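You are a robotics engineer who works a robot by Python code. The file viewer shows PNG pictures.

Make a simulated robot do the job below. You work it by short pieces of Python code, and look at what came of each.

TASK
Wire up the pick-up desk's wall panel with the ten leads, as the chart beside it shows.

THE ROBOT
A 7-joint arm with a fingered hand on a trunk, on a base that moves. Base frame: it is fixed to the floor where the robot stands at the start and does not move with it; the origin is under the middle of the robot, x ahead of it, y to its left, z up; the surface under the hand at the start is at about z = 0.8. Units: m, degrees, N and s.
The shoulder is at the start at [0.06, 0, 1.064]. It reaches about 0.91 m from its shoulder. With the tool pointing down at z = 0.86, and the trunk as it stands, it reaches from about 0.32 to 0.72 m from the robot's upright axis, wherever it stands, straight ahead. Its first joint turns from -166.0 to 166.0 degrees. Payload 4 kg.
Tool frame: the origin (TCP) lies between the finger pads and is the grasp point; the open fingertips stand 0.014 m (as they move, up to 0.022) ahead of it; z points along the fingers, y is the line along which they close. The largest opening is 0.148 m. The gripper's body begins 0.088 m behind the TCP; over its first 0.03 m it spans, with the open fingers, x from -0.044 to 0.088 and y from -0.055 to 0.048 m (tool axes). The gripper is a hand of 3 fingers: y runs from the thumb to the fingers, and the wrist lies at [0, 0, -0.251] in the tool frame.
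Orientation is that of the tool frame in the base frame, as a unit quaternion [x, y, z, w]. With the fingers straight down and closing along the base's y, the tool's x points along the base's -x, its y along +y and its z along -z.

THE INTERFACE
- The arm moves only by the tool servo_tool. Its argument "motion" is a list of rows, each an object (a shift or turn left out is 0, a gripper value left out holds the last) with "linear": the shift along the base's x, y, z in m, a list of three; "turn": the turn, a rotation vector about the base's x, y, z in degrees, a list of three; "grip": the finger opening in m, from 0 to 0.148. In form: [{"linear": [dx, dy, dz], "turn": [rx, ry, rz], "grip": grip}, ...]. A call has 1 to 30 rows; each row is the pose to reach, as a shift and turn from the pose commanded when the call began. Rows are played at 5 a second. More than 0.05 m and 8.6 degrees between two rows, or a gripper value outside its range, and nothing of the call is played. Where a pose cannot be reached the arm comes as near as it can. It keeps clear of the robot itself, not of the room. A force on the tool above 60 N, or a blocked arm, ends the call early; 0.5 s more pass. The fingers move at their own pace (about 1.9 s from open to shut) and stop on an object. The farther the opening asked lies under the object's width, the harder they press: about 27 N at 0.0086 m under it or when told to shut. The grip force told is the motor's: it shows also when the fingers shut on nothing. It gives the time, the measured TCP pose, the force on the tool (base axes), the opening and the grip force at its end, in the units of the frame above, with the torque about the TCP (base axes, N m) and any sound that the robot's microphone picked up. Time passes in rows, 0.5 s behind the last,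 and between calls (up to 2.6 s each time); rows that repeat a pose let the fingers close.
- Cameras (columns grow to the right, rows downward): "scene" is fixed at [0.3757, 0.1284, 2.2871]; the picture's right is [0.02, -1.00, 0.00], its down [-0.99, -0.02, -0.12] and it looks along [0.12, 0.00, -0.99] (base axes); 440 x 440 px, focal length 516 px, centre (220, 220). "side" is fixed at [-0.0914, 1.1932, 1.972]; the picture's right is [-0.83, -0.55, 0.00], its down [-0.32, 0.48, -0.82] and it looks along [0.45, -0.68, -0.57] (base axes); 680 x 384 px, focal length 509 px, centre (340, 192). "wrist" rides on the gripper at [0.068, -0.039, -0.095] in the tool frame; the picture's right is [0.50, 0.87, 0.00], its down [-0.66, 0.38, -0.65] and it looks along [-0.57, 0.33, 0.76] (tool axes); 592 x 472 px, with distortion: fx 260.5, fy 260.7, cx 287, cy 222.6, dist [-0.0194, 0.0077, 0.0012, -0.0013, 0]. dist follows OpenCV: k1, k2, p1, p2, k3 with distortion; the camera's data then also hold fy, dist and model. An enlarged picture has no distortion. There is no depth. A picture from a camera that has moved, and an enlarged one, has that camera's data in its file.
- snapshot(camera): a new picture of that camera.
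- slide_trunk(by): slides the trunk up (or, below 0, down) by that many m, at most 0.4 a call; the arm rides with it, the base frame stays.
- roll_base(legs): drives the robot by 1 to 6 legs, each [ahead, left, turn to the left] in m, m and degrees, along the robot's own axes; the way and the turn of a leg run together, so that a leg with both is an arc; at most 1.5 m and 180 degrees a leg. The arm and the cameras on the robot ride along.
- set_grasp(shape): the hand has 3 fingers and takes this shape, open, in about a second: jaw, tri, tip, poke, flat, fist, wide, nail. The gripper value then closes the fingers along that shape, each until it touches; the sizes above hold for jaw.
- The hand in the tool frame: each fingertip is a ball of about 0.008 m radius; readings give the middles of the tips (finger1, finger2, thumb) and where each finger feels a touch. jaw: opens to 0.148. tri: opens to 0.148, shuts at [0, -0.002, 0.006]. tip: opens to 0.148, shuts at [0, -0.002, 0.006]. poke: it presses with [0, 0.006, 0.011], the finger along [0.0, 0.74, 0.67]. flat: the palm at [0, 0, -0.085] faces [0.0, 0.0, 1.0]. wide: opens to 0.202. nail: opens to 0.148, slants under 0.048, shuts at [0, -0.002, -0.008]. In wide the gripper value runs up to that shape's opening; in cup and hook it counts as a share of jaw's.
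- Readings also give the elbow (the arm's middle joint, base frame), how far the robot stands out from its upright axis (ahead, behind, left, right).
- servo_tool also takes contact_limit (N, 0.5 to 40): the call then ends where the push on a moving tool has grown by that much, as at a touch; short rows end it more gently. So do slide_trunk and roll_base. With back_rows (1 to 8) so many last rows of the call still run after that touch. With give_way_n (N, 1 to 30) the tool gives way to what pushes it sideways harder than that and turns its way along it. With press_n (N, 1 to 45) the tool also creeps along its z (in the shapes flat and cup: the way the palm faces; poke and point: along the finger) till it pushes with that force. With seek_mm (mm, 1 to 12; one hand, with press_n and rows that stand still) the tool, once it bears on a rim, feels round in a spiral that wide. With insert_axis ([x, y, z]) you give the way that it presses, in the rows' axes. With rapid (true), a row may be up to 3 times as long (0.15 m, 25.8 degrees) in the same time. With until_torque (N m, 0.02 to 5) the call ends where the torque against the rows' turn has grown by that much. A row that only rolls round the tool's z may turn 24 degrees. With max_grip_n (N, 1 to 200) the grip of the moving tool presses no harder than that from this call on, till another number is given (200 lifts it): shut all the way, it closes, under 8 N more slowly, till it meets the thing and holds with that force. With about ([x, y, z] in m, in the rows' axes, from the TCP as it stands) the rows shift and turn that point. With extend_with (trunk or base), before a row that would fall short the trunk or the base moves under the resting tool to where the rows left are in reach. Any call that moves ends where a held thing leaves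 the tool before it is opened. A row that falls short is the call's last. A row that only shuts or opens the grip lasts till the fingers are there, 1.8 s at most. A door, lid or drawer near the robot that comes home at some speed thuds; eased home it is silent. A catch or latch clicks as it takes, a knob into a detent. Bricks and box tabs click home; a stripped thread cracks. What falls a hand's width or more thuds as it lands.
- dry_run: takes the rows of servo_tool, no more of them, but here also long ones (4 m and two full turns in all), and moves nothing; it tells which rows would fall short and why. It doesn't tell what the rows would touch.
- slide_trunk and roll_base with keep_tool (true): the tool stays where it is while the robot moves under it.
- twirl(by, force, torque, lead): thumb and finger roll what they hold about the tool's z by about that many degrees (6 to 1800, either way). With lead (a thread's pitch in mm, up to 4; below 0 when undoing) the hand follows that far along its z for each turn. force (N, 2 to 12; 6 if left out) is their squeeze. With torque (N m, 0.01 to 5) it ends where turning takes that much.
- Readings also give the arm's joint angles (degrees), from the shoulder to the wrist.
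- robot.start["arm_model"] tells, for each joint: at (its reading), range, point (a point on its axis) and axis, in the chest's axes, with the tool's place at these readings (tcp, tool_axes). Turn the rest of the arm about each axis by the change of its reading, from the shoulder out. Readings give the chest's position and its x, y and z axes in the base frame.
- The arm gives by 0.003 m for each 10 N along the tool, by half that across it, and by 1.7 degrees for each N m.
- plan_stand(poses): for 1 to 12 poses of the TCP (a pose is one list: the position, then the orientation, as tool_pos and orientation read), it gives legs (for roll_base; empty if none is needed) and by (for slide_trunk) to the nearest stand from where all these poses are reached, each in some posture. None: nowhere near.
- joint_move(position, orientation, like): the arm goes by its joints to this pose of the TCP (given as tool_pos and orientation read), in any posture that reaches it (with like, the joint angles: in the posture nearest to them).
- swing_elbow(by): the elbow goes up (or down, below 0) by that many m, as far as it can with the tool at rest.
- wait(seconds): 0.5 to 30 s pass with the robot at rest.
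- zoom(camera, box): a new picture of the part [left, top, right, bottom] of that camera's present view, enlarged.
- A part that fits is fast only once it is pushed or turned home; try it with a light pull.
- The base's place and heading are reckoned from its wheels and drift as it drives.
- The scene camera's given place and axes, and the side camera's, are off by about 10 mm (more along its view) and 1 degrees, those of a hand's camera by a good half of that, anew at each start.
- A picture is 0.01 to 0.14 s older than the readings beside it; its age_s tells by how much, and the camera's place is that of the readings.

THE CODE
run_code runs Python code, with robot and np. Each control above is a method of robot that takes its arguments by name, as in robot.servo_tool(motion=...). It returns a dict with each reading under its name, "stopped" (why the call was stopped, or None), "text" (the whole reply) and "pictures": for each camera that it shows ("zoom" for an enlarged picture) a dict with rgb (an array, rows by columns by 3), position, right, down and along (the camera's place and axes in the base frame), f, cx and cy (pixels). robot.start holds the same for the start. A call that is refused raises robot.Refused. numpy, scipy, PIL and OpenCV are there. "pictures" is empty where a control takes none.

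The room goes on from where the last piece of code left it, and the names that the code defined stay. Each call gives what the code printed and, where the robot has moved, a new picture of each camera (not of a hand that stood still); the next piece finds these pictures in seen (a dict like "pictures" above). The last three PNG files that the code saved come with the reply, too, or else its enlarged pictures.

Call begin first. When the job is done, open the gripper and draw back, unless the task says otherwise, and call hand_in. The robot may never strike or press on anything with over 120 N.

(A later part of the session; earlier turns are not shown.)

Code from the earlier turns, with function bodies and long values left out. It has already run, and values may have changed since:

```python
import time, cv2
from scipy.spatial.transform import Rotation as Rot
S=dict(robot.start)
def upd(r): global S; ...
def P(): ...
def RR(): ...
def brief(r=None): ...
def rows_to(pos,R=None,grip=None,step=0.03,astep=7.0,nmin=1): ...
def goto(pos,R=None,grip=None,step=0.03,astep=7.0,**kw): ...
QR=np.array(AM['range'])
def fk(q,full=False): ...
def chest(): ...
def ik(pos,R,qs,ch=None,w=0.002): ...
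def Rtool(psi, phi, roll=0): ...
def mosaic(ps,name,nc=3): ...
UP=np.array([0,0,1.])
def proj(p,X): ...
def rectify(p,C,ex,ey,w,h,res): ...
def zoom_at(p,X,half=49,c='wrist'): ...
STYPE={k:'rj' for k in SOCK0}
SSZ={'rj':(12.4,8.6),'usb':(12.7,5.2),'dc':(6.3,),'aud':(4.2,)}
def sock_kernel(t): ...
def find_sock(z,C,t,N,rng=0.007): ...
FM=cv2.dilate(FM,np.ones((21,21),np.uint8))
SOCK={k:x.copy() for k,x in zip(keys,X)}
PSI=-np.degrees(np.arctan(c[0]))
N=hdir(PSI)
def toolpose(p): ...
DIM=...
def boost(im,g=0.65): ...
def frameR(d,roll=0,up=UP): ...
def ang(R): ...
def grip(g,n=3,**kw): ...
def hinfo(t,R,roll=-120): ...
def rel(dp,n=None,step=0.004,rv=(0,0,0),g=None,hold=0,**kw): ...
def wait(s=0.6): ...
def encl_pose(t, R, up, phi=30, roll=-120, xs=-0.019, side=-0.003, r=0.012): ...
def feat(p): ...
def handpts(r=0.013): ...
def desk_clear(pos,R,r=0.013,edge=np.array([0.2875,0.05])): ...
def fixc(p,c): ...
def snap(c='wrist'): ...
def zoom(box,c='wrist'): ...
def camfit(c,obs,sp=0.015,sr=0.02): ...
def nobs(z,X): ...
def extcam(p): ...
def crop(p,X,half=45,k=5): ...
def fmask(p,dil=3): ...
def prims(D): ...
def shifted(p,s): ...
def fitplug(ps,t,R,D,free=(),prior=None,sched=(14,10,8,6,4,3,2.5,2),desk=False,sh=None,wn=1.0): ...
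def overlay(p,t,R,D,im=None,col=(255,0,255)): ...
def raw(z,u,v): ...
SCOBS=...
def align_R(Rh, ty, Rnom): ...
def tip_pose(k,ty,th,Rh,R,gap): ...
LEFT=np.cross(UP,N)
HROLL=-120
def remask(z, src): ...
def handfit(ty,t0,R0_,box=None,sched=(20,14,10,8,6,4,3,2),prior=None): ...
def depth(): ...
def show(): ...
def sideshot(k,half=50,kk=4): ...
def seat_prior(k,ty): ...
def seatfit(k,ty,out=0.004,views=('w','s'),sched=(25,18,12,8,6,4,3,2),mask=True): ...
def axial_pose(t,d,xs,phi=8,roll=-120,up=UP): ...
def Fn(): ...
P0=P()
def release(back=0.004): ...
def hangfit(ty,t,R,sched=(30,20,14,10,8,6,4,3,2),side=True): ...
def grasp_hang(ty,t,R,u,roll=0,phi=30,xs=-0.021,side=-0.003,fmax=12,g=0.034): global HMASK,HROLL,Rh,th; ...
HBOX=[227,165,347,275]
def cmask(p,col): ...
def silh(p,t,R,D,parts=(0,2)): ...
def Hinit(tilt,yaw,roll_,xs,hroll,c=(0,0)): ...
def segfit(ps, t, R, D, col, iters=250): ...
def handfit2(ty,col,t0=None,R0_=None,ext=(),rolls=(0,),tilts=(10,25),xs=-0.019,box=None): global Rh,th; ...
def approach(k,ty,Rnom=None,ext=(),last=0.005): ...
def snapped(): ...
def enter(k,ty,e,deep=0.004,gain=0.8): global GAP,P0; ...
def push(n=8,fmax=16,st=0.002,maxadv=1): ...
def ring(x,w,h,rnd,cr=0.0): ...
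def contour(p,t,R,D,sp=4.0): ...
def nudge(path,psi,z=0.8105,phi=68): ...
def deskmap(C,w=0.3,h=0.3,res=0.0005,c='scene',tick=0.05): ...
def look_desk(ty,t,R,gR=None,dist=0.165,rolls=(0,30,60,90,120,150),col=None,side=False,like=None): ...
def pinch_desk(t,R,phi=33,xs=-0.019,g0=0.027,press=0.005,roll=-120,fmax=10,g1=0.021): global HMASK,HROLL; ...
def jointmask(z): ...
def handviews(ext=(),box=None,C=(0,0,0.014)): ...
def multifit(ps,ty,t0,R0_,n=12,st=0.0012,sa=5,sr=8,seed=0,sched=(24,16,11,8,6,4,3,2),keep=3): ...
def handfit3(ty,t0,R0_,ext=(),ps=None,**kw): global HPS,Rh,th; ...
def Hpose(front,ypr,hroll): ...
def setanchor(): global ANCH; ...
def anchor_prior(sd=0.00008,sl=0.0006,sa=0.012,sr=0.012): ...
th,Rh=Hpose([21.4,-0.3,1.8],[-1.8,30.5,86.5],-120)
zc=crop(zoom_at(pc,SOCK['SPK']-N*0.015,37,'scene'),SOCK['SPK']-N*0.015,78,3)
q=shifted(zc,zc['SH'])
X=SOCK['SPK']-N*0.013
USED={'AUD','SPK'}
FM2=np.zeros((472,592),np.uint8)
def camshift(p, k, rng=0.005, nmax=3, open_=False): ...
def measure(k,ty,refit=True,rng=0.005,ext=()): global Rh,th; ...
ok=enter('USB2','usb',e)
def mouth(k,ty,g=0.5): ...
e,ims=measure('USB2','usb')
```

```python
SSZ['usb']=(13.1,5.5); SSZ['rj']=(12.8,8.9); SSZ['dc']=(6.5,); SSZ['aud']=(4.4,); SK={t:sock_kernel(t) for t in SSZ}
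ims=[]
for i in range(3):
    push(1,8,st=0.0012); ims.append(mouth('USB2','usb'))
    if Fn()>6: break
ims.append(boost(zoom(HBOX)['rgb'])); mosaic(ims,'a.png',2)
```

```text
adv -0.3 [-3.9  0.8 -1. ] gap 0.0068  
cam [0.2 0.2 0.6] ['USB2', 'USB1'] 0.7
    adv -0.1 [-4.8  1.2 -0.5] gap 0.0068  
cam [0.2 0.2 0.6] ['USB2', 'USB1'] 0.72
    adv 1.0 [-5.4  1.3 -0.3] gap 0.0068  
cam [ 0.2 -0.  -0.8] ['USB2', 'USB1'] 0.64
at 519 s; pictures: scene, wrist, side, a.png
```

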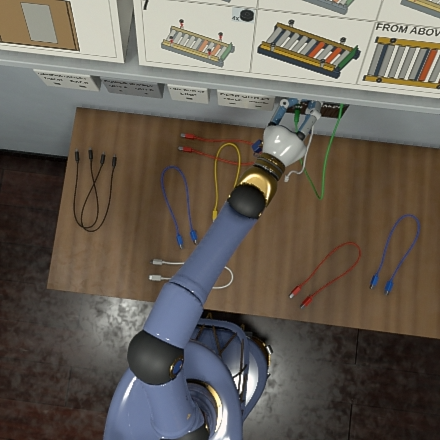

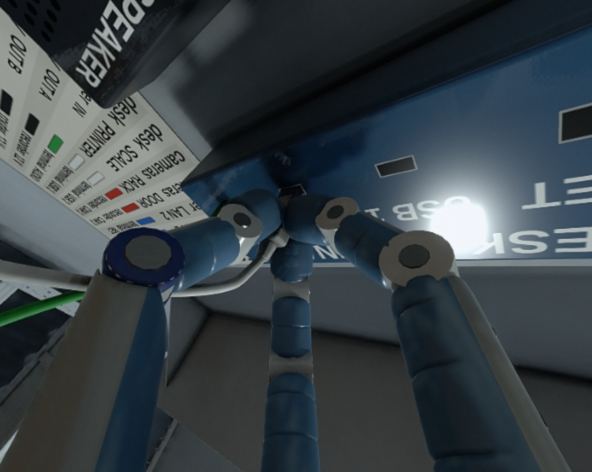

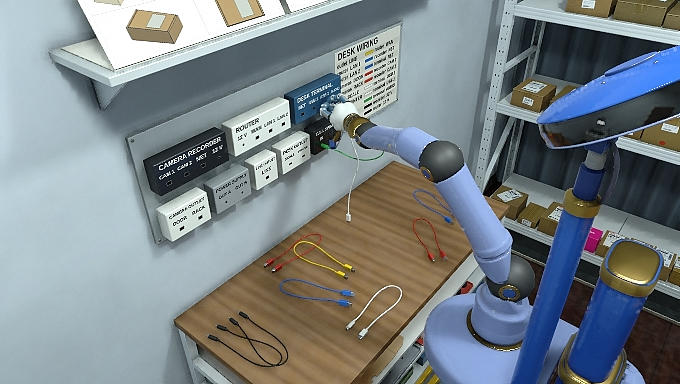

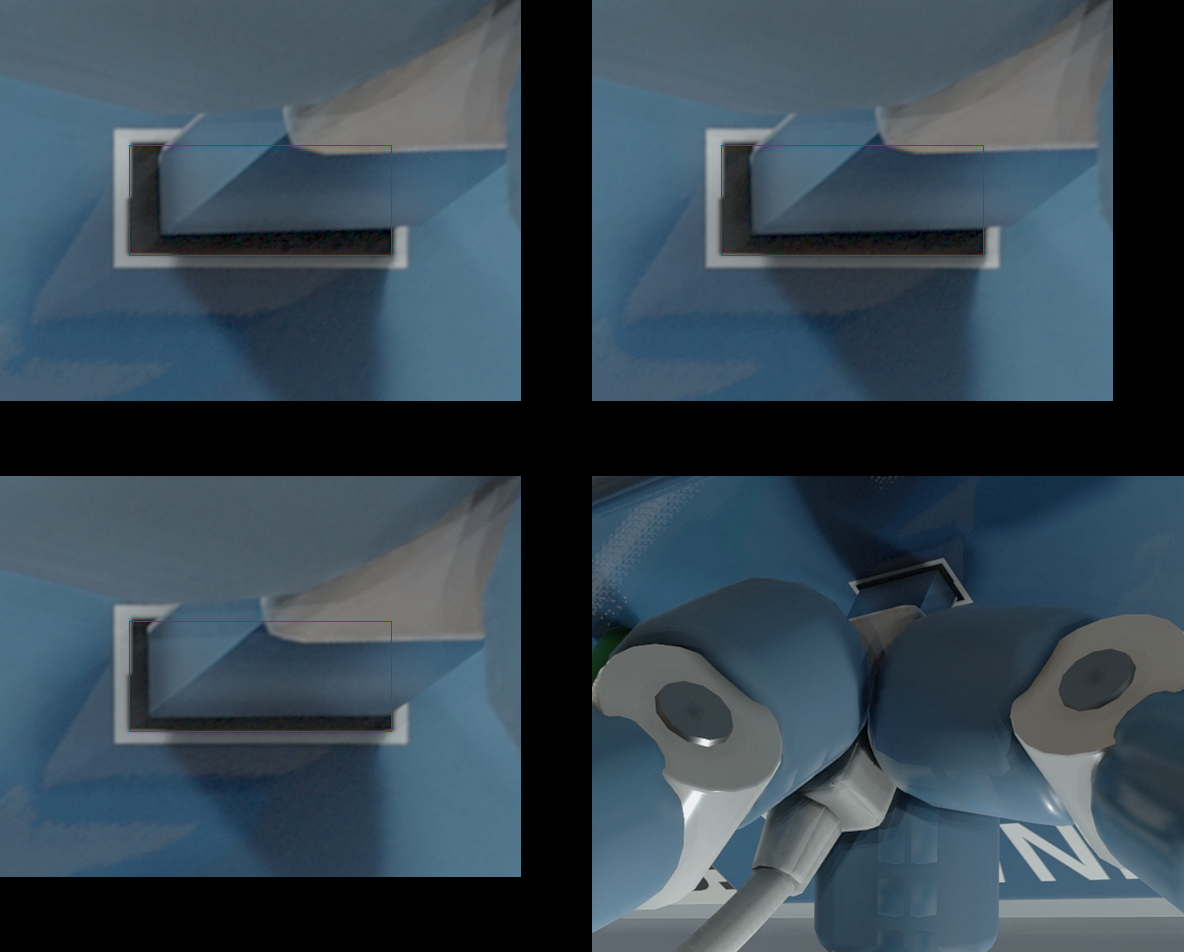

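```python
def push(n=8,fmax=16,st=0.002,maxadv=1,comply=0.0003):
    got=False
    for i in range(n):
        F=np.array(S.get('mean force',[0,0,0])); lat=F-N*(F@N); lat=np.clip(lat*comply,-0.0005,0.0005)
        rel(N*st+lat,step=0.001,hold=2,contact_limit=12); F=np.array(S.get('mean force',S['contact_force']))
        print('   ',depth(),np.round([F@N,F@LEFT,F[2]],1),'gap',S['finger_gap'],'SNAP' if snapped() else '',(S['stopped'] or '')[:50])
        if snapped(): got=True
        if S['stopped'] or Fn()>fmax or (got and Fn()>13) or (P()-P0)@N>maxadv: break
    return got
ims=[]
for i in range(3):
    got=push(1,8,st=0.0015); ims.append(boost(zoom(HBOX)['rgb']))
    if Fn()>8: break
mosaic(ims,'a.png',3)
```

```text
adv 3.0 [-7.2  1.6 -0.4] gap 0.0069  
    adv 3.2 [-7.2  1.7 -0.7] gap 0.0071  
    adv 6.1 [-8.3  1.8 -0.1] gap 0.0072
at 522 s; pictures: scene, wrist, side, a.png
```

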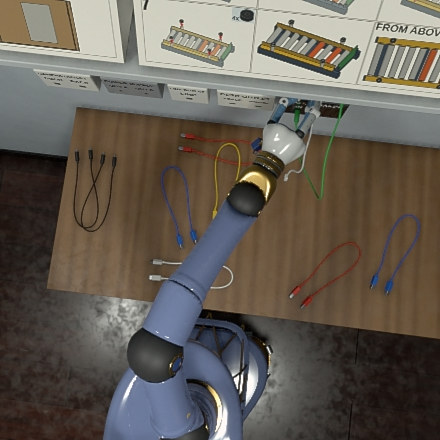

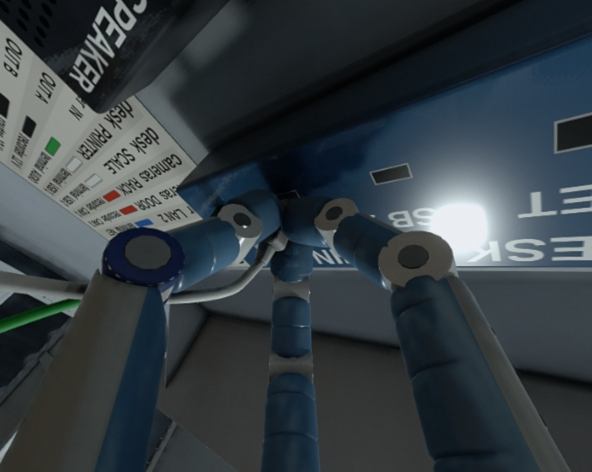

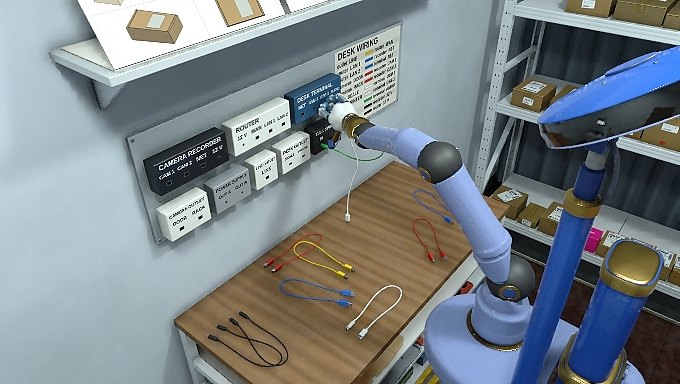

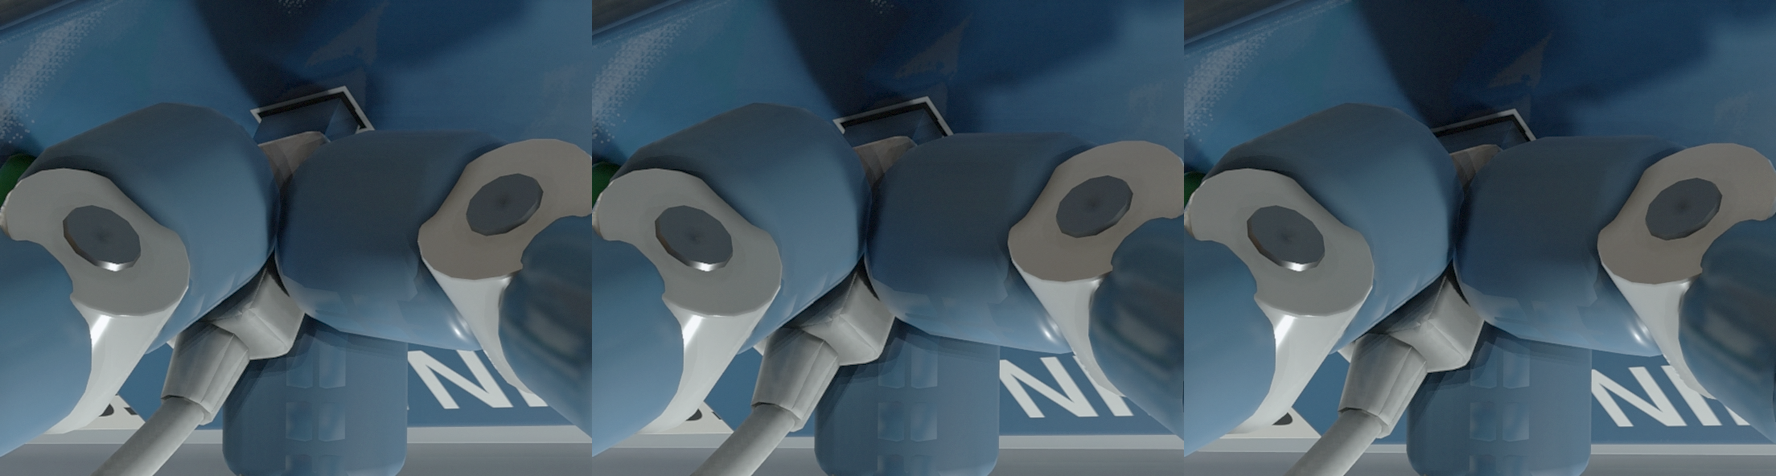

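```python
def insock(k,ty,n=6):
    # pose of the held plug whose nose is in socket k (wrist view, nose tied to the socket)
    global th,Rh
    wait(0.5); p=snap(); tp,Rt=toolpose(p); dl,js,z,b=camshift(p,k); tp=tp+dl
    ps=handviews(); sp=seat_prior(k,ty); t0,R0_=th.copy(),Rh.copy()
    def pr(t,R): return np.r_[sp(tp+Rt@t,Rt@R)*0.7,(t-t0)/0.003,(Rt@R)[2,1]/0.02]
    best=None; rg=np.random.default_rng(1)
    for i in range(n):
        R=Rh@Rot.from_rotvec(np.radians(rg.normal(size=3)*[0,4,4])*(i>0)).as_matrix(); t=th-Rh[:,0]*rg.uniform(0,0.003)*(i>0)
        r=fitplug(ps,t,R,DIM[ty],prior=pr,wn=0.0,sched=(20,14,10,6,4,3,2))
        if best is None or r[3]>best[3]: best=r
    th,Rh,D,sco=best
    print('%s: cam %s out %.1f mm ypr %s fit %.2f %s'%(k,np.round(np.array([dl@N,dl@LEFT,dl[2]])*1000,1),(SOCK[k]-tp-Rt@th)@N*1000,np.round(ang(Rt@Rh)-[PSI,0,0],1),sco,hinfo(th,Rh,HROLL)))
    return overlay(ps[0],th,Rh,D)
mosaic([insock('USB2','usb'),mouth('USB2','usb')],'a.png',2)
```

```text
USB2: cam [ 0.3  0.1 -1.1] out 5.3 mm ypr [-2.7 -3.4  1.7] fit 0.41 front(fwd,left,up) [23.   -0.79 -2.34] yaw,tilt,roll [ 1.5 21.9 88.2]
cam [ 0.3  0.1 -1.1] ['USB2', 'USB1'] 0.47
at 523 s; pictures: scene, wrist, side, a.png
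```

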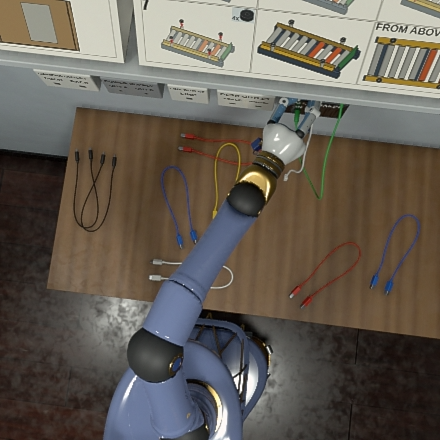

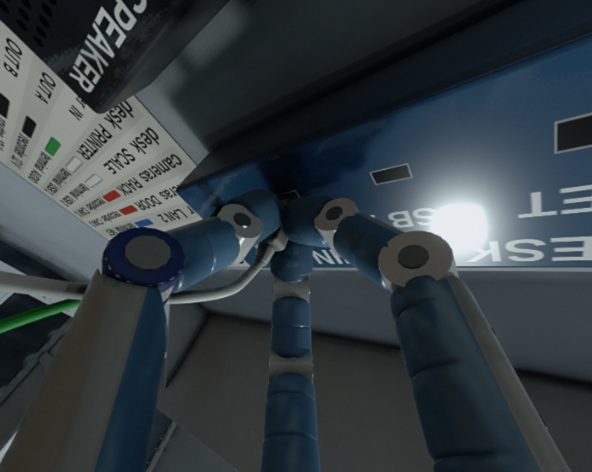

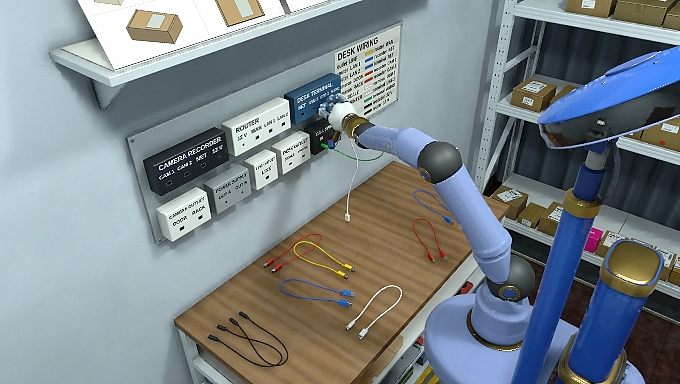

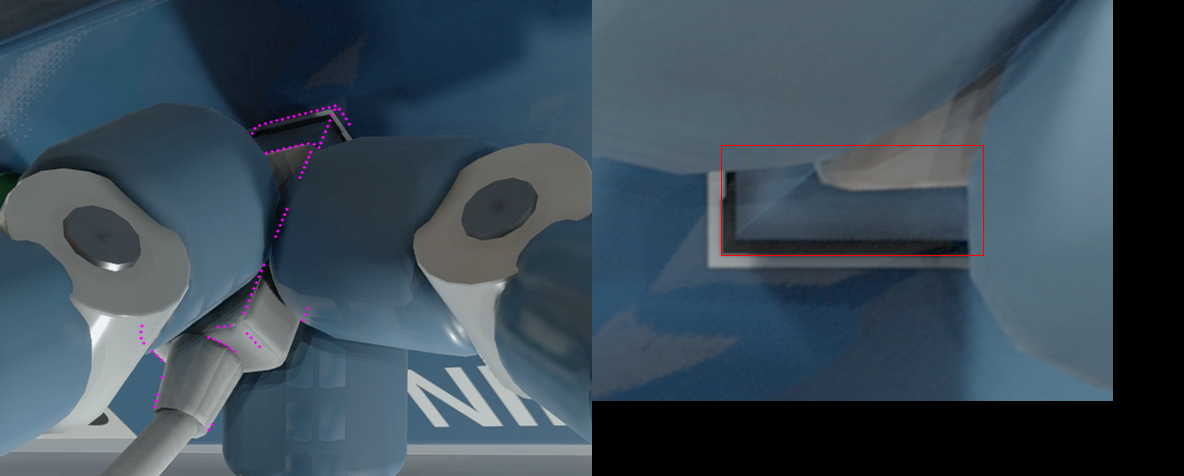

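```python
def straighten(k,gain=1.0):
    Rt=RR().as_matrix(); d=Rt@Rh[:,0]; rv=np.cross(d,N)*gain; A=Rot.from_rotvec(rv); c=SOCK[k]
    rel(A.apply(P()-c)-(P()-c),rv=np.degrees(rv),n=2,hold=2); show()
straighten('USB2'); grip(0,2,max_grip_n=7)
ims=[]
for i in range(4):
    got=push(1,8,st=0.0015,comply=0); ims.append(boost(zoom(HBOX)['rgb']))
    if Fn()>14 or got: break
ims.append(insock('USB2','usb')); mosaic(ims,'a.png',3)
```

```text
t 523.5 pos [0.748, -0.0151, 1.2802] F(n,l,u) [-6.8  1.3 -0.9] gap 0.0071 gf 5.2 r [ 6.4 11.7 10.8] touch XXX
    adv 6.7 [-7.5  2.1 -1. ] gap 0.0067  
    adv 6.4 [-9.   1.8 -1.2] gap 0.0067  
    adv 7.3 [-10.7   3.3  -0.6] gap 0.0068  
    adv 9.6 [-11.5   4.2  -1.2] gap 0.007  
USB2: cam [ 0.2  0.4 -0.6] out -0.5 mm ypr [  3.6 -12.6   1.6] fit 0.35 front(fwd,left,up) [25.56 -0.42 -4.29] yaw,tilt,roll [15.3 25.  81.8]
at 529 s; pictures: scene, wrist, side, a.png
```

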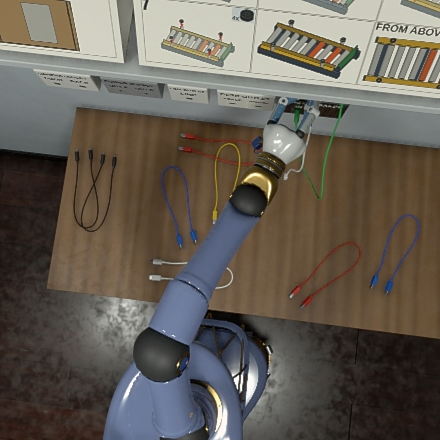

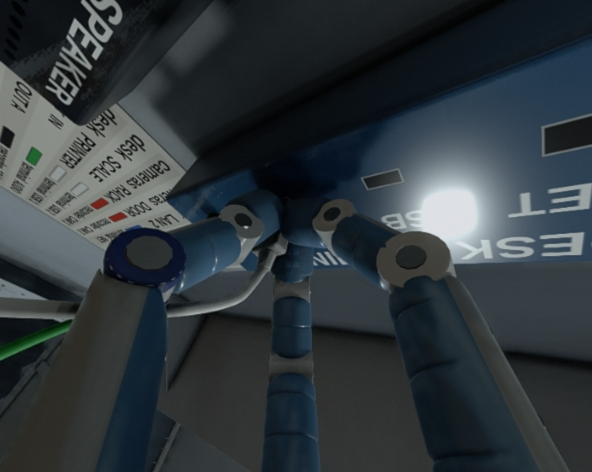

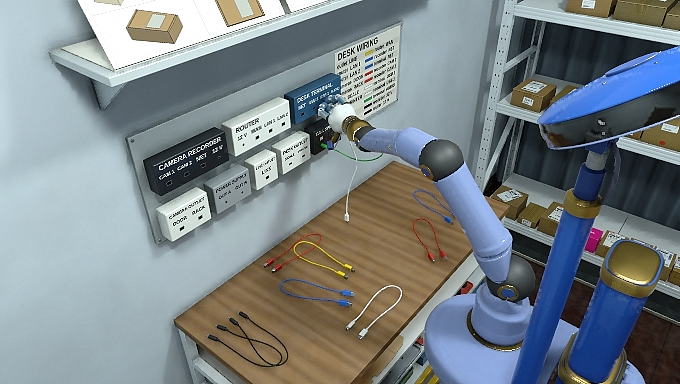

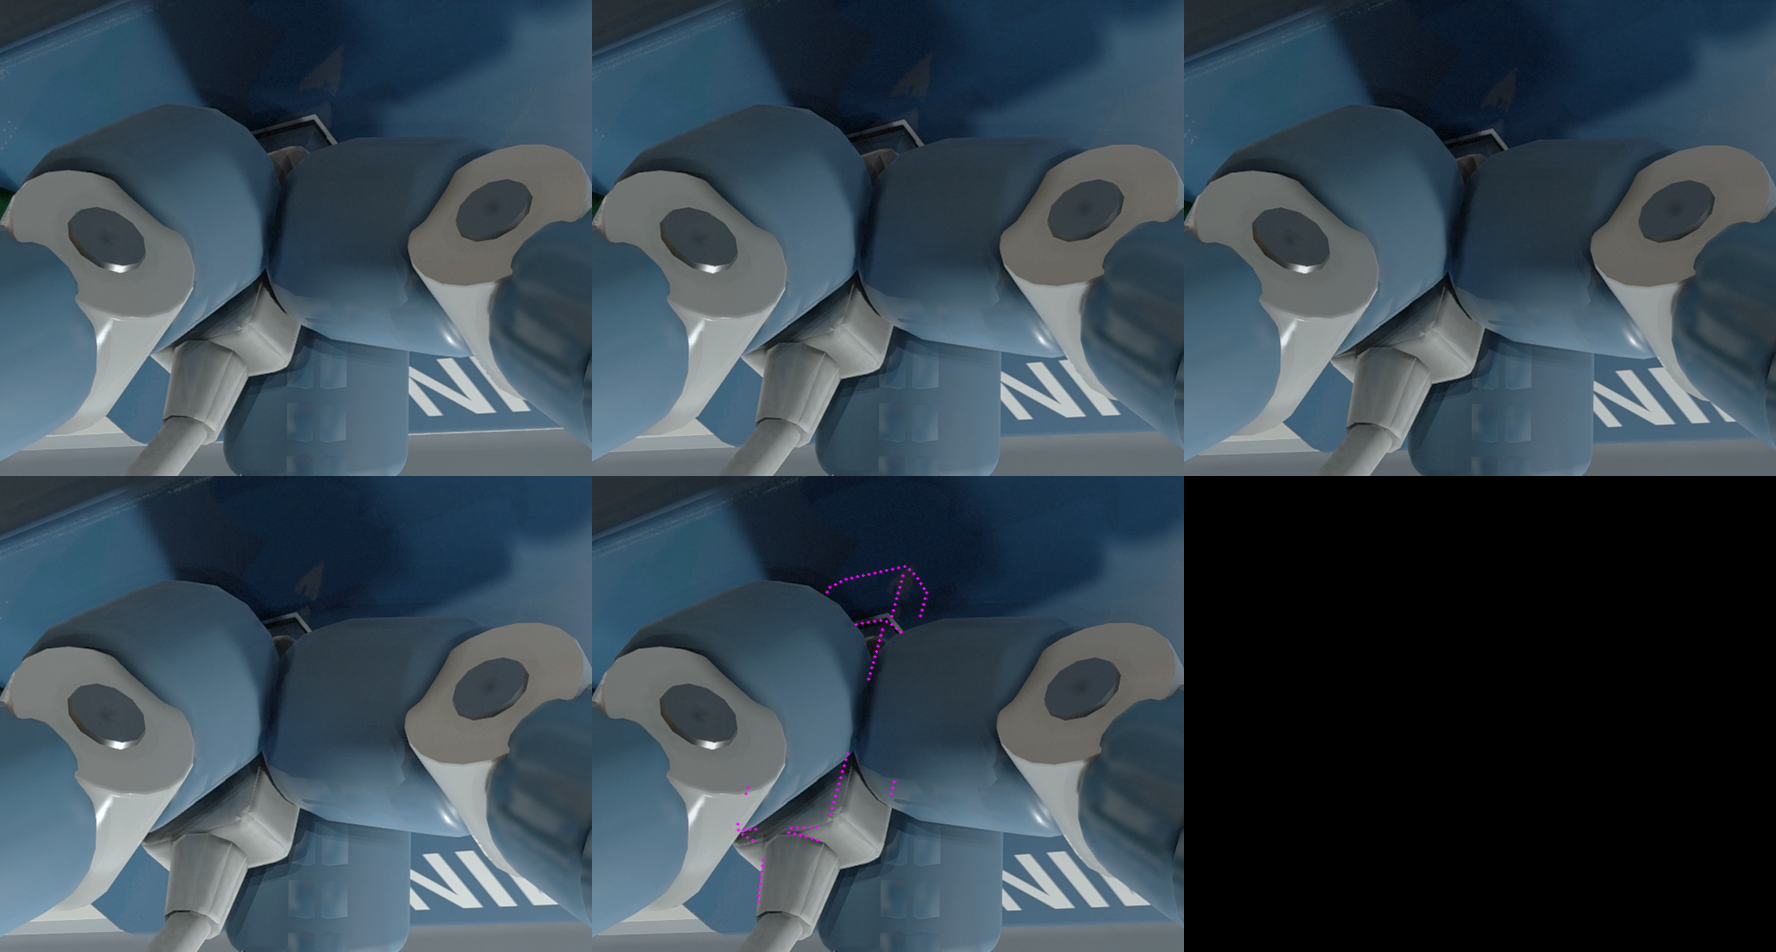

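```python
rel(-N*0.0035,step=0.001,hold=2); show()
grip(0.018,3); wait(0.5); show(); a=boost(zoom(HBOX)['rgb'])
grip(0.03,3,max_grip_n=200); rel(-N*0.004,hold=2)
ts,Rs,ims=seatfit('USB2','usb',0.004,views=('w',),sched=(14,10,8,6,4,3,2)); mosaic([a]+ims,'a.png',2)
```

```text
t 530.1 pos [0.7499, -0.0158, 1.2807] F(n,l,u) [-4.   2.9 -0.3] gap 0.0069 gf 6.9 r [ 4.3 11.  10.8] touch XXX
t 532.7 pos [0.7497, -0.0156, 1.2803] F(n,l,u) [0.3 0.2 0. ] gap 0.0178 gf 0.0 r [15.7 17.7 16.5] touch ---
USB2: out 4.4 mm, yaw,pitch,roll [ 2.1  4.2 -0.2], score 0.23
at 535 s; pictures: scene, wrist, side, a.png
```

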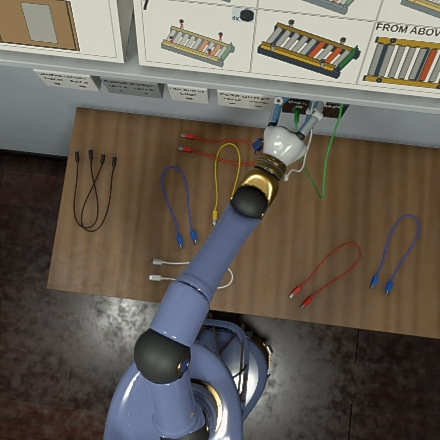

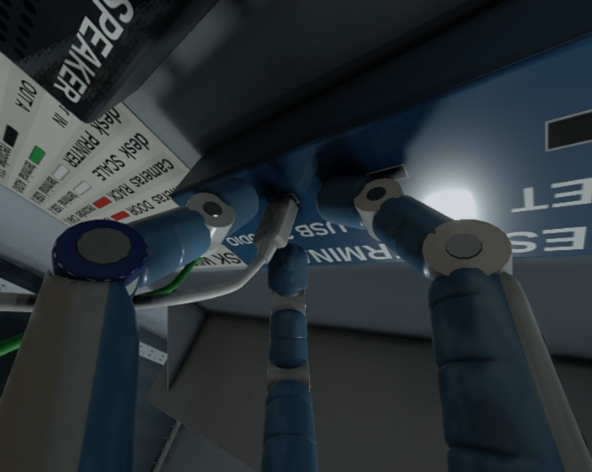

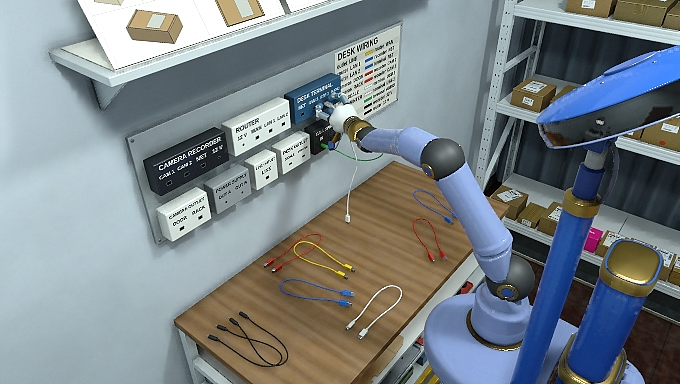

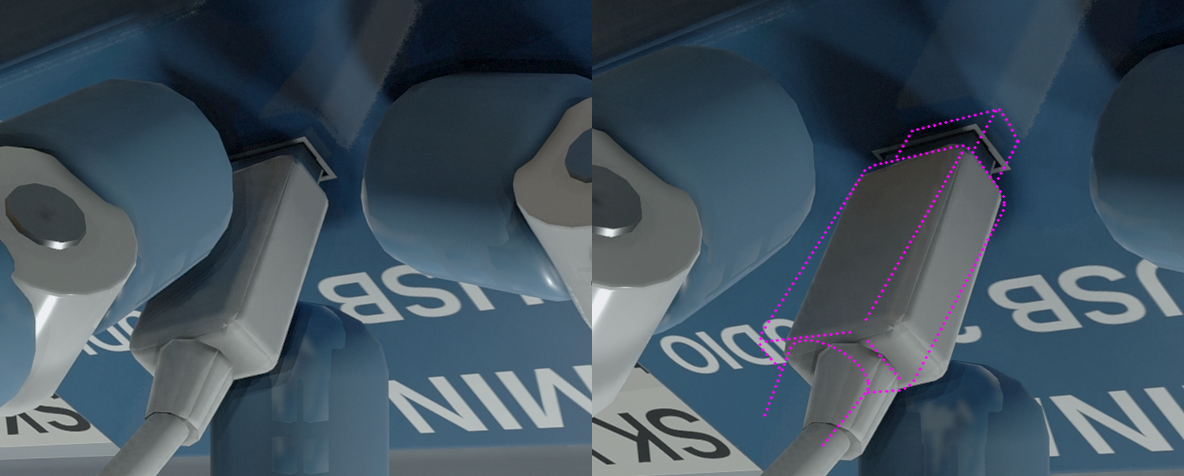

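```python
def seatfit(k,ty,out=0.004,views=('w','s'),sched=(20,14,10,8,6,4,3,2),n=1,sa=6):
    wait(0.5); ps=[]; sh=[]
    if 'w' in views:
        z=zoom_at(snap(),SOCK[k]-N*0.014,62); ps.append(z); sh.append(0.0007)
    if 's' in views:
        ps.append(crop(zoom_at(snap('side'),SOCK[k],57,'side'),SOCK[k]-N*0.012,55,4)); sh.append(0.0001)
    rg=np.random.default_rng(0); res=[]
    for i in range(n):
        R=frameR(N)@Rot.from_rotvec(np.radians(rg.normal(size=3)*[0,sa,sa])*(i>0)).as_matrix(); o=out+rg.normal()*0.001*(i>0)
        t,R,D,sco=fitplug(ps,SOCK[k]-R[:,0]*o,R,DIM[ty],sched=sched,sh=sh,prior=seat_prior(k,ty),wn=0.0); res.append((sco,t,R,[p['SH'].copy() for p in ps]))
    sco,t,R,SH=max(res,key=lambda r:r[0])
    for p,s_ in zip(ps,SH): p['SH']=s_
    print('%s: out %.1f mm, yaw,pitch,roll %s, score %.2f'%(k,(SOCK[k]-t)@N*1000,np.round(ang(R)-[PSI,0,0],1),sco),[np.round(s_*1000,1) for s_ in SH])
    return t,R,[overlay(p,t,R,DIM[ty]) for p in ps]
ts,Rs,ims=seatfit('USB2','usb',0.004,views=('w',),n=12); mosaic(ims,'a.png',1)
```

```text
USB2: out 3.5 mm, yaw,pitch,roll [-5.4  1.  -0.6], score 0.47 [array([-0.7, -1.8])]
at 538 s; pictures: scene, wrist, side, a.png
```

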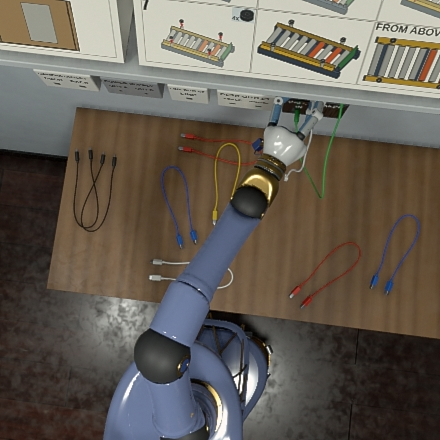

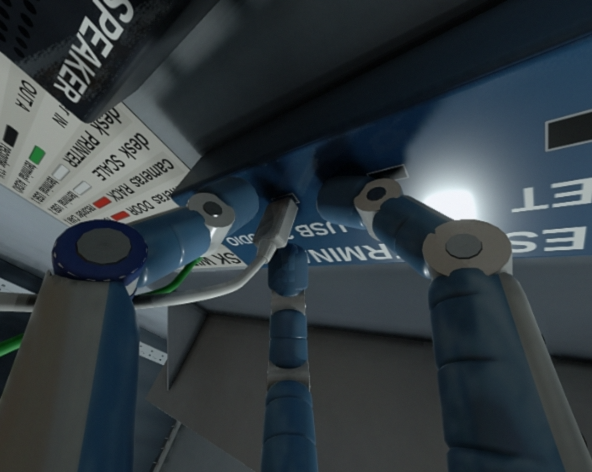

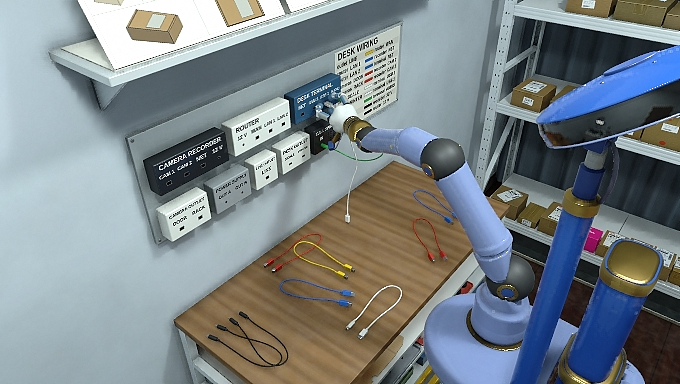

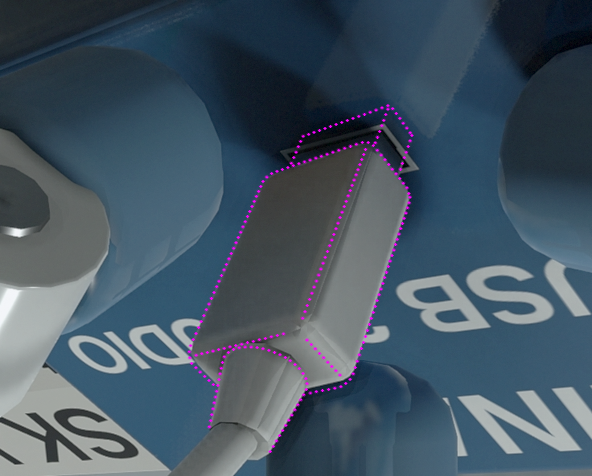

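```python
def bootpush(k,out,up,roll,phi=10,off=(0,0,0),fmax=24,n=10):
    global P0
    t=SOCK[k]-N*out+np.array(off)
    gp,gR=axial_pose(t,N,-0.0325,phi,roll,up)
    goto(gp,gR,step=0.003,astep=4,contact_limit=4); wait(0.5)
    if np.linalg.norm(P()-gp)>0.0015: goto(gp,gR); wait(0.5)
    grip(0.016,2); grip(0,6,max_grip_n=6); show(); P0=P()
    return push(n,fmax,maxadv=out+0.009)
got=bootpush('USB2',0.0038,LEFT,-120,off=UP*0.0008+LEFT*0.0008)
mosaic([boost(zoom(HBOX)['rgb']),sideshot('USB2')],'a.png',2)
```

```text
t 546.1 pos [0.7462, -0.0133, 1.2806] F(n,l,u) [-0.3  0.3 -0.3] gap 0.0036 gf 4.0 r [ 5.1 11.2 12.3] touch XXX
    adv 0.3 [-3.8  2.3 -0.2] gap 0.0047  
    adv 1.3 [-4.5  1.7  0.2] gap 0.0051  
    adv 2.9 [-6.3  2.1  0.4] gap 0.0052  
    adv 5.2 [-7.7  3.3  0.2] gap 0.0053  
    adv 6.3 [-8.9  4.3  0.6] gap 0.0055  
    adv 9.4 [-9.2  3.5 -0.3] gap 0.0055  
    adv 12.4 [-7.4  3.5 -0.3] gap 0.0051  
    adv 12.6 [-9.8  3.   0.1] gap 0.0053  
    adv 12.1 [-14.1   3.6   0.3] gap 0.0057  
    adv 13.1 [-17.2   2.2  -0.9] gap 0.0056
at 558 s; pictures: scene, wrist, side, a.png
```

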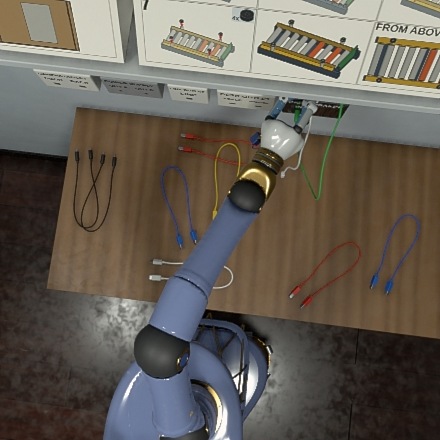

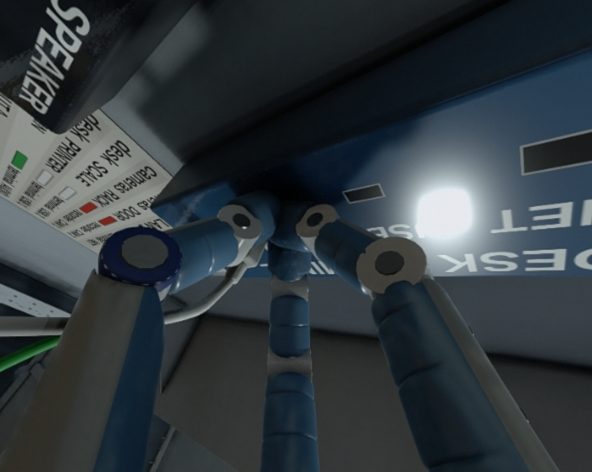

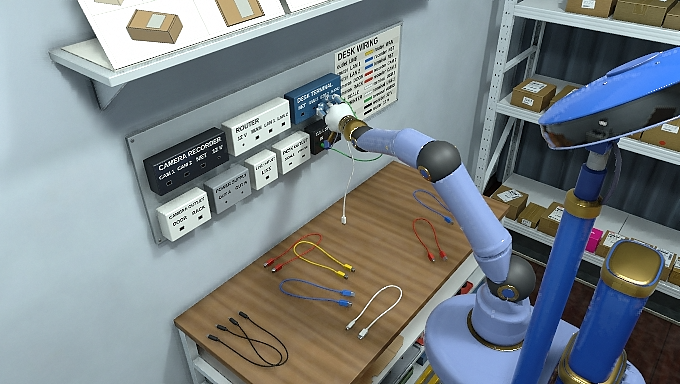

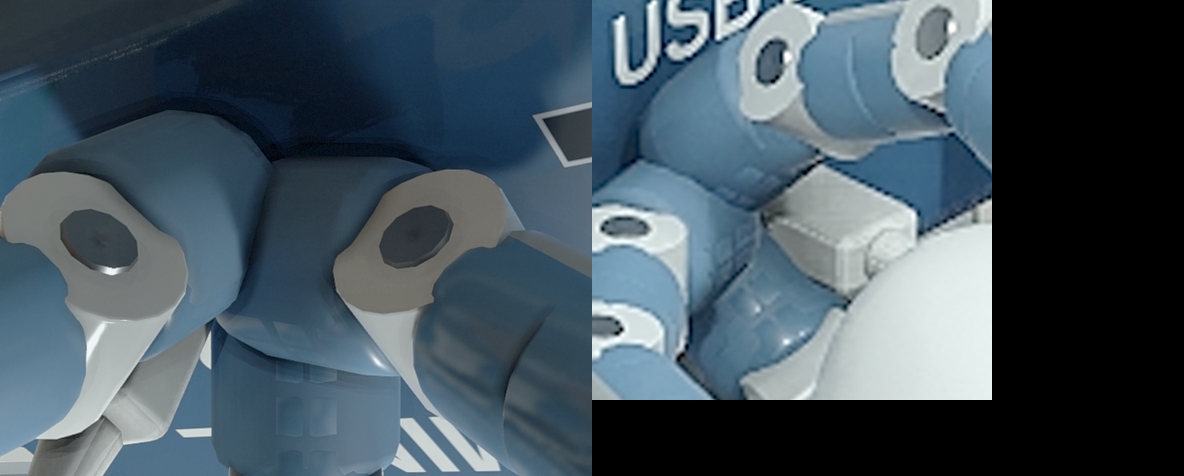

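```python
rel(-N*0.005,step=0.001,hold=1); show()
grip(0.03,4,max_grip_n=200); rel(-N*0.008,step=0.002,hold=2); print(S['text'])
ts,Rs,ims=seatfit('USB2','usb',0.003,views=('w',),n=12); mosaic(ims,'a.png',1)
```

```text
t 560.0 pos [0.7594, -0.0099, 1.2837] F(n,l,u) [-6.2  0.9  2.7] gap 0.0049 gf 6.0 r [ 1.2  8.  10.2] touch -X-
time: 564.5
tool_pos: [0.7483, -0.0118, 1.2832]
orientation: [0.505, 0.491, 0.209, 0.678]
contact_force: [-13.1, -2.1, 0.3]
mean force: [-13.22, -2.35, -0.91]
torque: [-0.04, 0.04, 0.12]
finger_gap: 0.0296
gripper_force: 0.1
shape: jaw
fingertips: [[0.0228, 0.0134, 0.0063], [-0.0195, 0.0108, 0.0059], [-0.0008, -0.0232, 0.0058]]
touch: [[0.0229, 0.0083, 0.0153], -, -]
joint angles: [163.1, -30.4, 142.6, 90.1, -163.5, 24.2, 155.8]
elbow: [0.2561, 0.2511, 1.3774]
joints allow a turn about the tool's z of: [10.0, -330.0]
trunk travel left (down, up): [-0.538, 0.052]
robot x, y, heading: [0.0048, 0.238, -5.2]
stands out: [0.795, 0.295, 0.325, 0.306]
chest position: [-0.0011, 0.2393, 1.1034]
chest axes: [[0.9959, -0.0904, 0.0016], [0.0904, 0.9959, 0.0004], [-0.0016, -0.0002, 1.0]]
USB2: out 2.5 mm, yaw,pitch,roll [0.9 2.6 3. ], score 0.46 [array([ 0.3, -1.1])]
at 565 s; pictures: scene, wrist, side, a.png
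```

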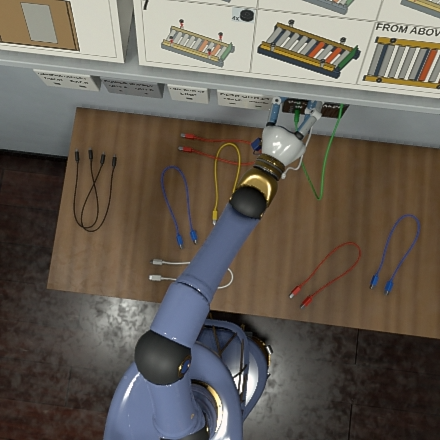

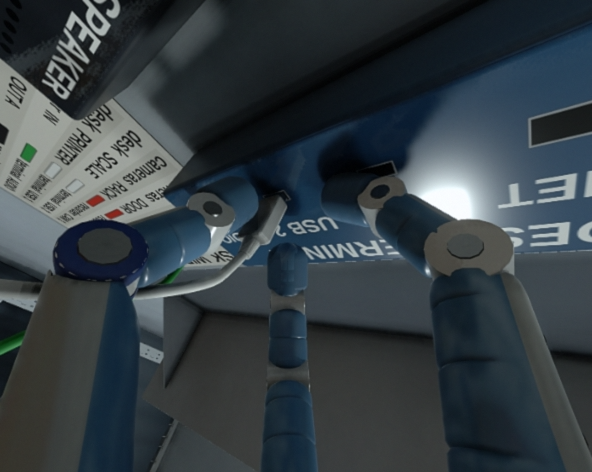

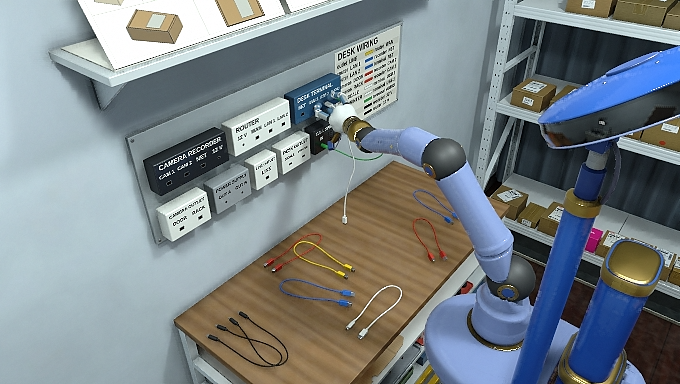

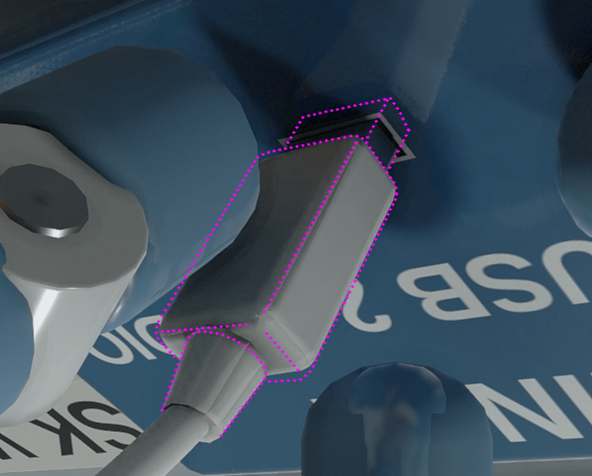

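```python
def goto(pos,R=None,grip=None,step=0.03,astep=7.0,**kw):
    for it in range(6):
        rows=rows_to(pos,R,grip,step,astep)
        last=len(rows)<=30
        r=upd(robot.servo_tool(motion=rows[:30],**kw))
        if r['stopped']: print('STOPPED',r['stopped'][:60]); return r
        if last: break
    ep=np.linalg.norm(P()-pos); ea=0 if R is None else np.degrees((R*RR().inv()).magnitude())
    if ep>0.008 or ea>3: raise RuntimeError('fell short %.3f %.1f %s'%(ep,ea,S['joint angles']))
    J=np.array(S['joint angles'])
    if min((J-QR[:,0]).min(),(QR[:,1]-J).min())<8: print('  near joint limit',J)
    return r
rel(-N*0.012,step=0.003); show()
rel(-N*0.05+LEFT*0.02,step=0.005); show()
rel(-N*0.06+LEFT*0.05,step=0.008); show(); print(S['joint angles'])
```

```text
t 569.0 pos [0.7429, -0.0097, 1.2815] F(n,l,u) [ 0.1  0.6 -0.4] gap 0.0306 gf 0.0 r [28.8 22.3 23.2] touch ---
t 571.7 pos [0.6941, 0.0172, 1.2799] F(n,l,u) [-0.2 -0.1 -0.1] gap 0.0296 gf 0.1 r [23.7 22.3 23.2] touch ---
t 574.0 pos [0.6409, 0.0728, 1.2788] F(n,l,u) [0.4 0.6 0.4] gap 0.0296 gf 0.1 r [23.7 22.3 23.2] touch ---
[130.1, -11.8, 123.3, 117.7, -149.9, 35.4, 137.9]
at 574 s; pictures: scene, wrist, side
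```

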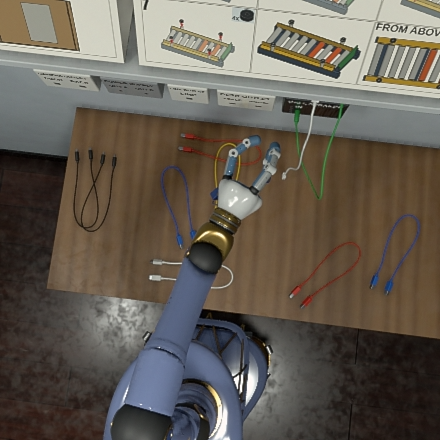

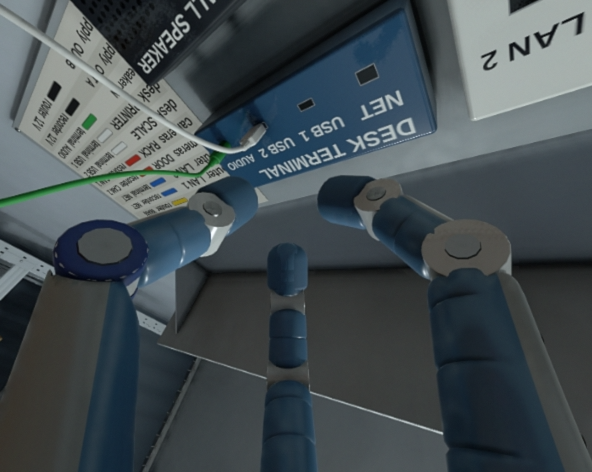

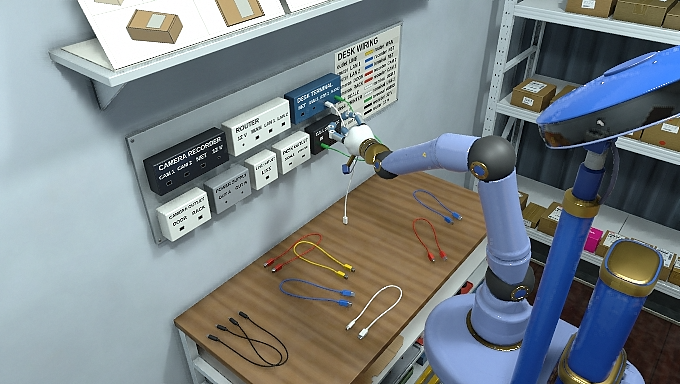

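```python
def pathcheck(q1,r=0.03):
    qa=np.array(S['joint angles']); c,A=chest(); mw=9;mz=9; Hp=handpts(r)
    for f in np.linspace(0,1,25):
        p_,R_=fk(qa+(q1-qa)*f); X=(Hp[:,:3]@R_.T+p_)@A.T+c
        mw=min(mw,((SOCK['LINE']-X)@N-Hp[:,3]).min()); mz=min(mz,(X[:,2]-Hp[:,3]).min())
    return round(float(mw),3),round(float(mz),3)
def best_ik(pos,R,j7=None,j1=None):
    c,A=chest(); v=A.T@(np.array(pos)-R.apply([0,0,0.25])-c)-[0.06,0,0]; h=-np.degrees(np.arctan2(v[1],v[0])); best=None
    for q5 in (0,60,-60):
      for q6 in (30,-30):
        for q7 in ((-100,0,100) if j7 is None else (j7,)):
            q,e,a=ik(pos,R,[h,25,0,90,q5,q6,q7])
            cost=e*1e4+a*10+abs(q[2])*0.6+abs(q[4])*0.5+max(0,abs(q[6])-110)*2+abs(q[0]-h)*0.3
            if best is None or cost<best[0]: best=(cost,q,e,a)
    return best[1:]
def sjmove(pos,R,like=None,wall=0.05,zmin=0.83):
    q,e,a=best_ik(pos,R) if like is None else ik(pos,R,like); mw,mz=pathcheck(q)
    if e>0.003 or a>1 or mw<wall or mz<zmin: raise RuntimeError('joint path not ok %s %.3f %.1f wall %.3f z %.3f'%(q.round(0),e,a,mw,mz))
    r=upd(robot.joint_move(position=[float(x) for x in pos],orientation=[float(x) for x in R.as_quat()],like=[float(x) for x in q]))
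    print('jmove',S['joint angles'],(mw,mz),r['stopped'] or '')
goto([0.55,0.2,1.28],step=0.02)
gp,gR=axial_pose(SOCK['USB2']-N*0.003,N,-0.0325,10,-120,UP); print(best_ik(gp,gR))
sjmove([0.55,0.15,1.3],Rtool(PSI-10,25,-120),wall=0.12)
```

```text
(array([ 63.5917,  36.1082,  61.3075,  85.5934, -11.4563,  -2.8915,  39.6562]), np.float64(1.299155823789106e-05), np.float64(0.011042250271048056))
jmove [-0.4, -14.9, 0.2, 117.0, -38.5, 16.7, 102.1] (0.208, 1.123)
at 579 s; pictures: scene, wrist, side
```

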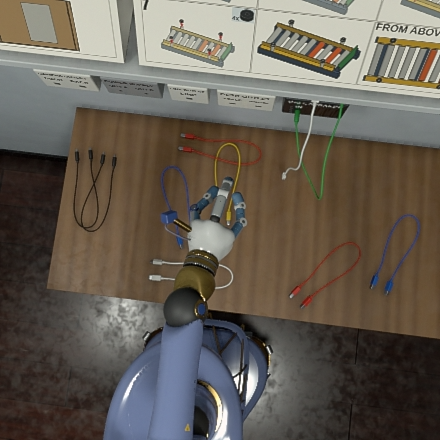

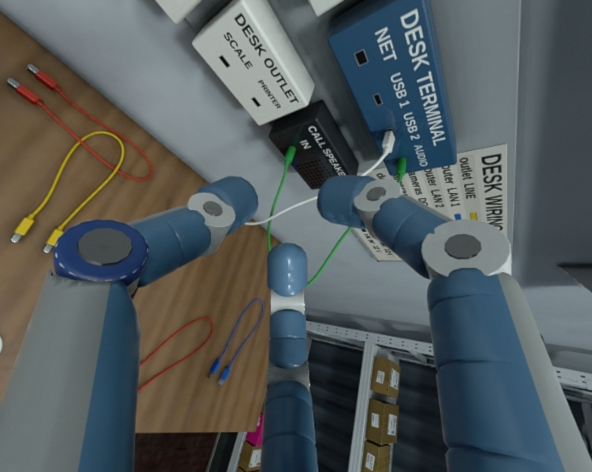

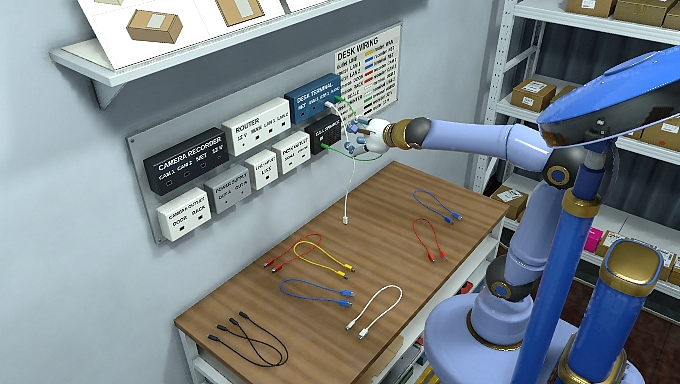

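```python
goto(gp-N*0.03+UP*0.04,gR,step=0.012,grip=0.034); brief()
ts,Rs,ims=seatfit('USB2','usb',0.003,views=('s',),n=8)
goto(gp-N*0.003+UP*0.012,gR,step=0.006)
got=bootpush('USB2',(SOCK['USB2']-ts)@N,UP,-120,n=7)
mosaic(ims+[boost(zoom(HBOX)['rgb']),sideshot('USB2')],'a.png',3)
```

```text
t 583.7 pos [0.7013, -0.0202, 1.3198] F [-0.5, -0.1, 1.1] T [0.0, -0.02, 0.0] gap 0.0336 gf 0.0 stop None J [-108.6, -31.4, -111.7, 87.6, -14.8, 1.1, 45.3]
USB2: out -0.6 mm, yaw,pitch,roll [ 4.4  9.2 -8.1], score 0.40 [array([ 0. , -0.1])]
t 591.3 pos [0.7341, -0.0254, 1.2793] F(n,l,u) [-1.6  0.4 -0.2] gap 0.0175 gf 4.7 r [10.7 14.1 15. ] touch XXX
    adv 0.1 [-3.7  0.2 -0.3] gap 0.0176  
    adv 0.3 [-6.5  0.5 -0.2] gap 0.0177  
    adv 1.6 [-8.   0.7  0. ] gap 0.0182  
    adv 5.8 [-5.   0.4  0.4] gap 0.0178  
    adv 7.1 [-6.6 -0.   0.1] gap 0.0178  
    adv 8.6 [-7.5 -0.4 -0.1] gap 0.0178
at 599 s; pictures: scene, wrist, side, a.png
```

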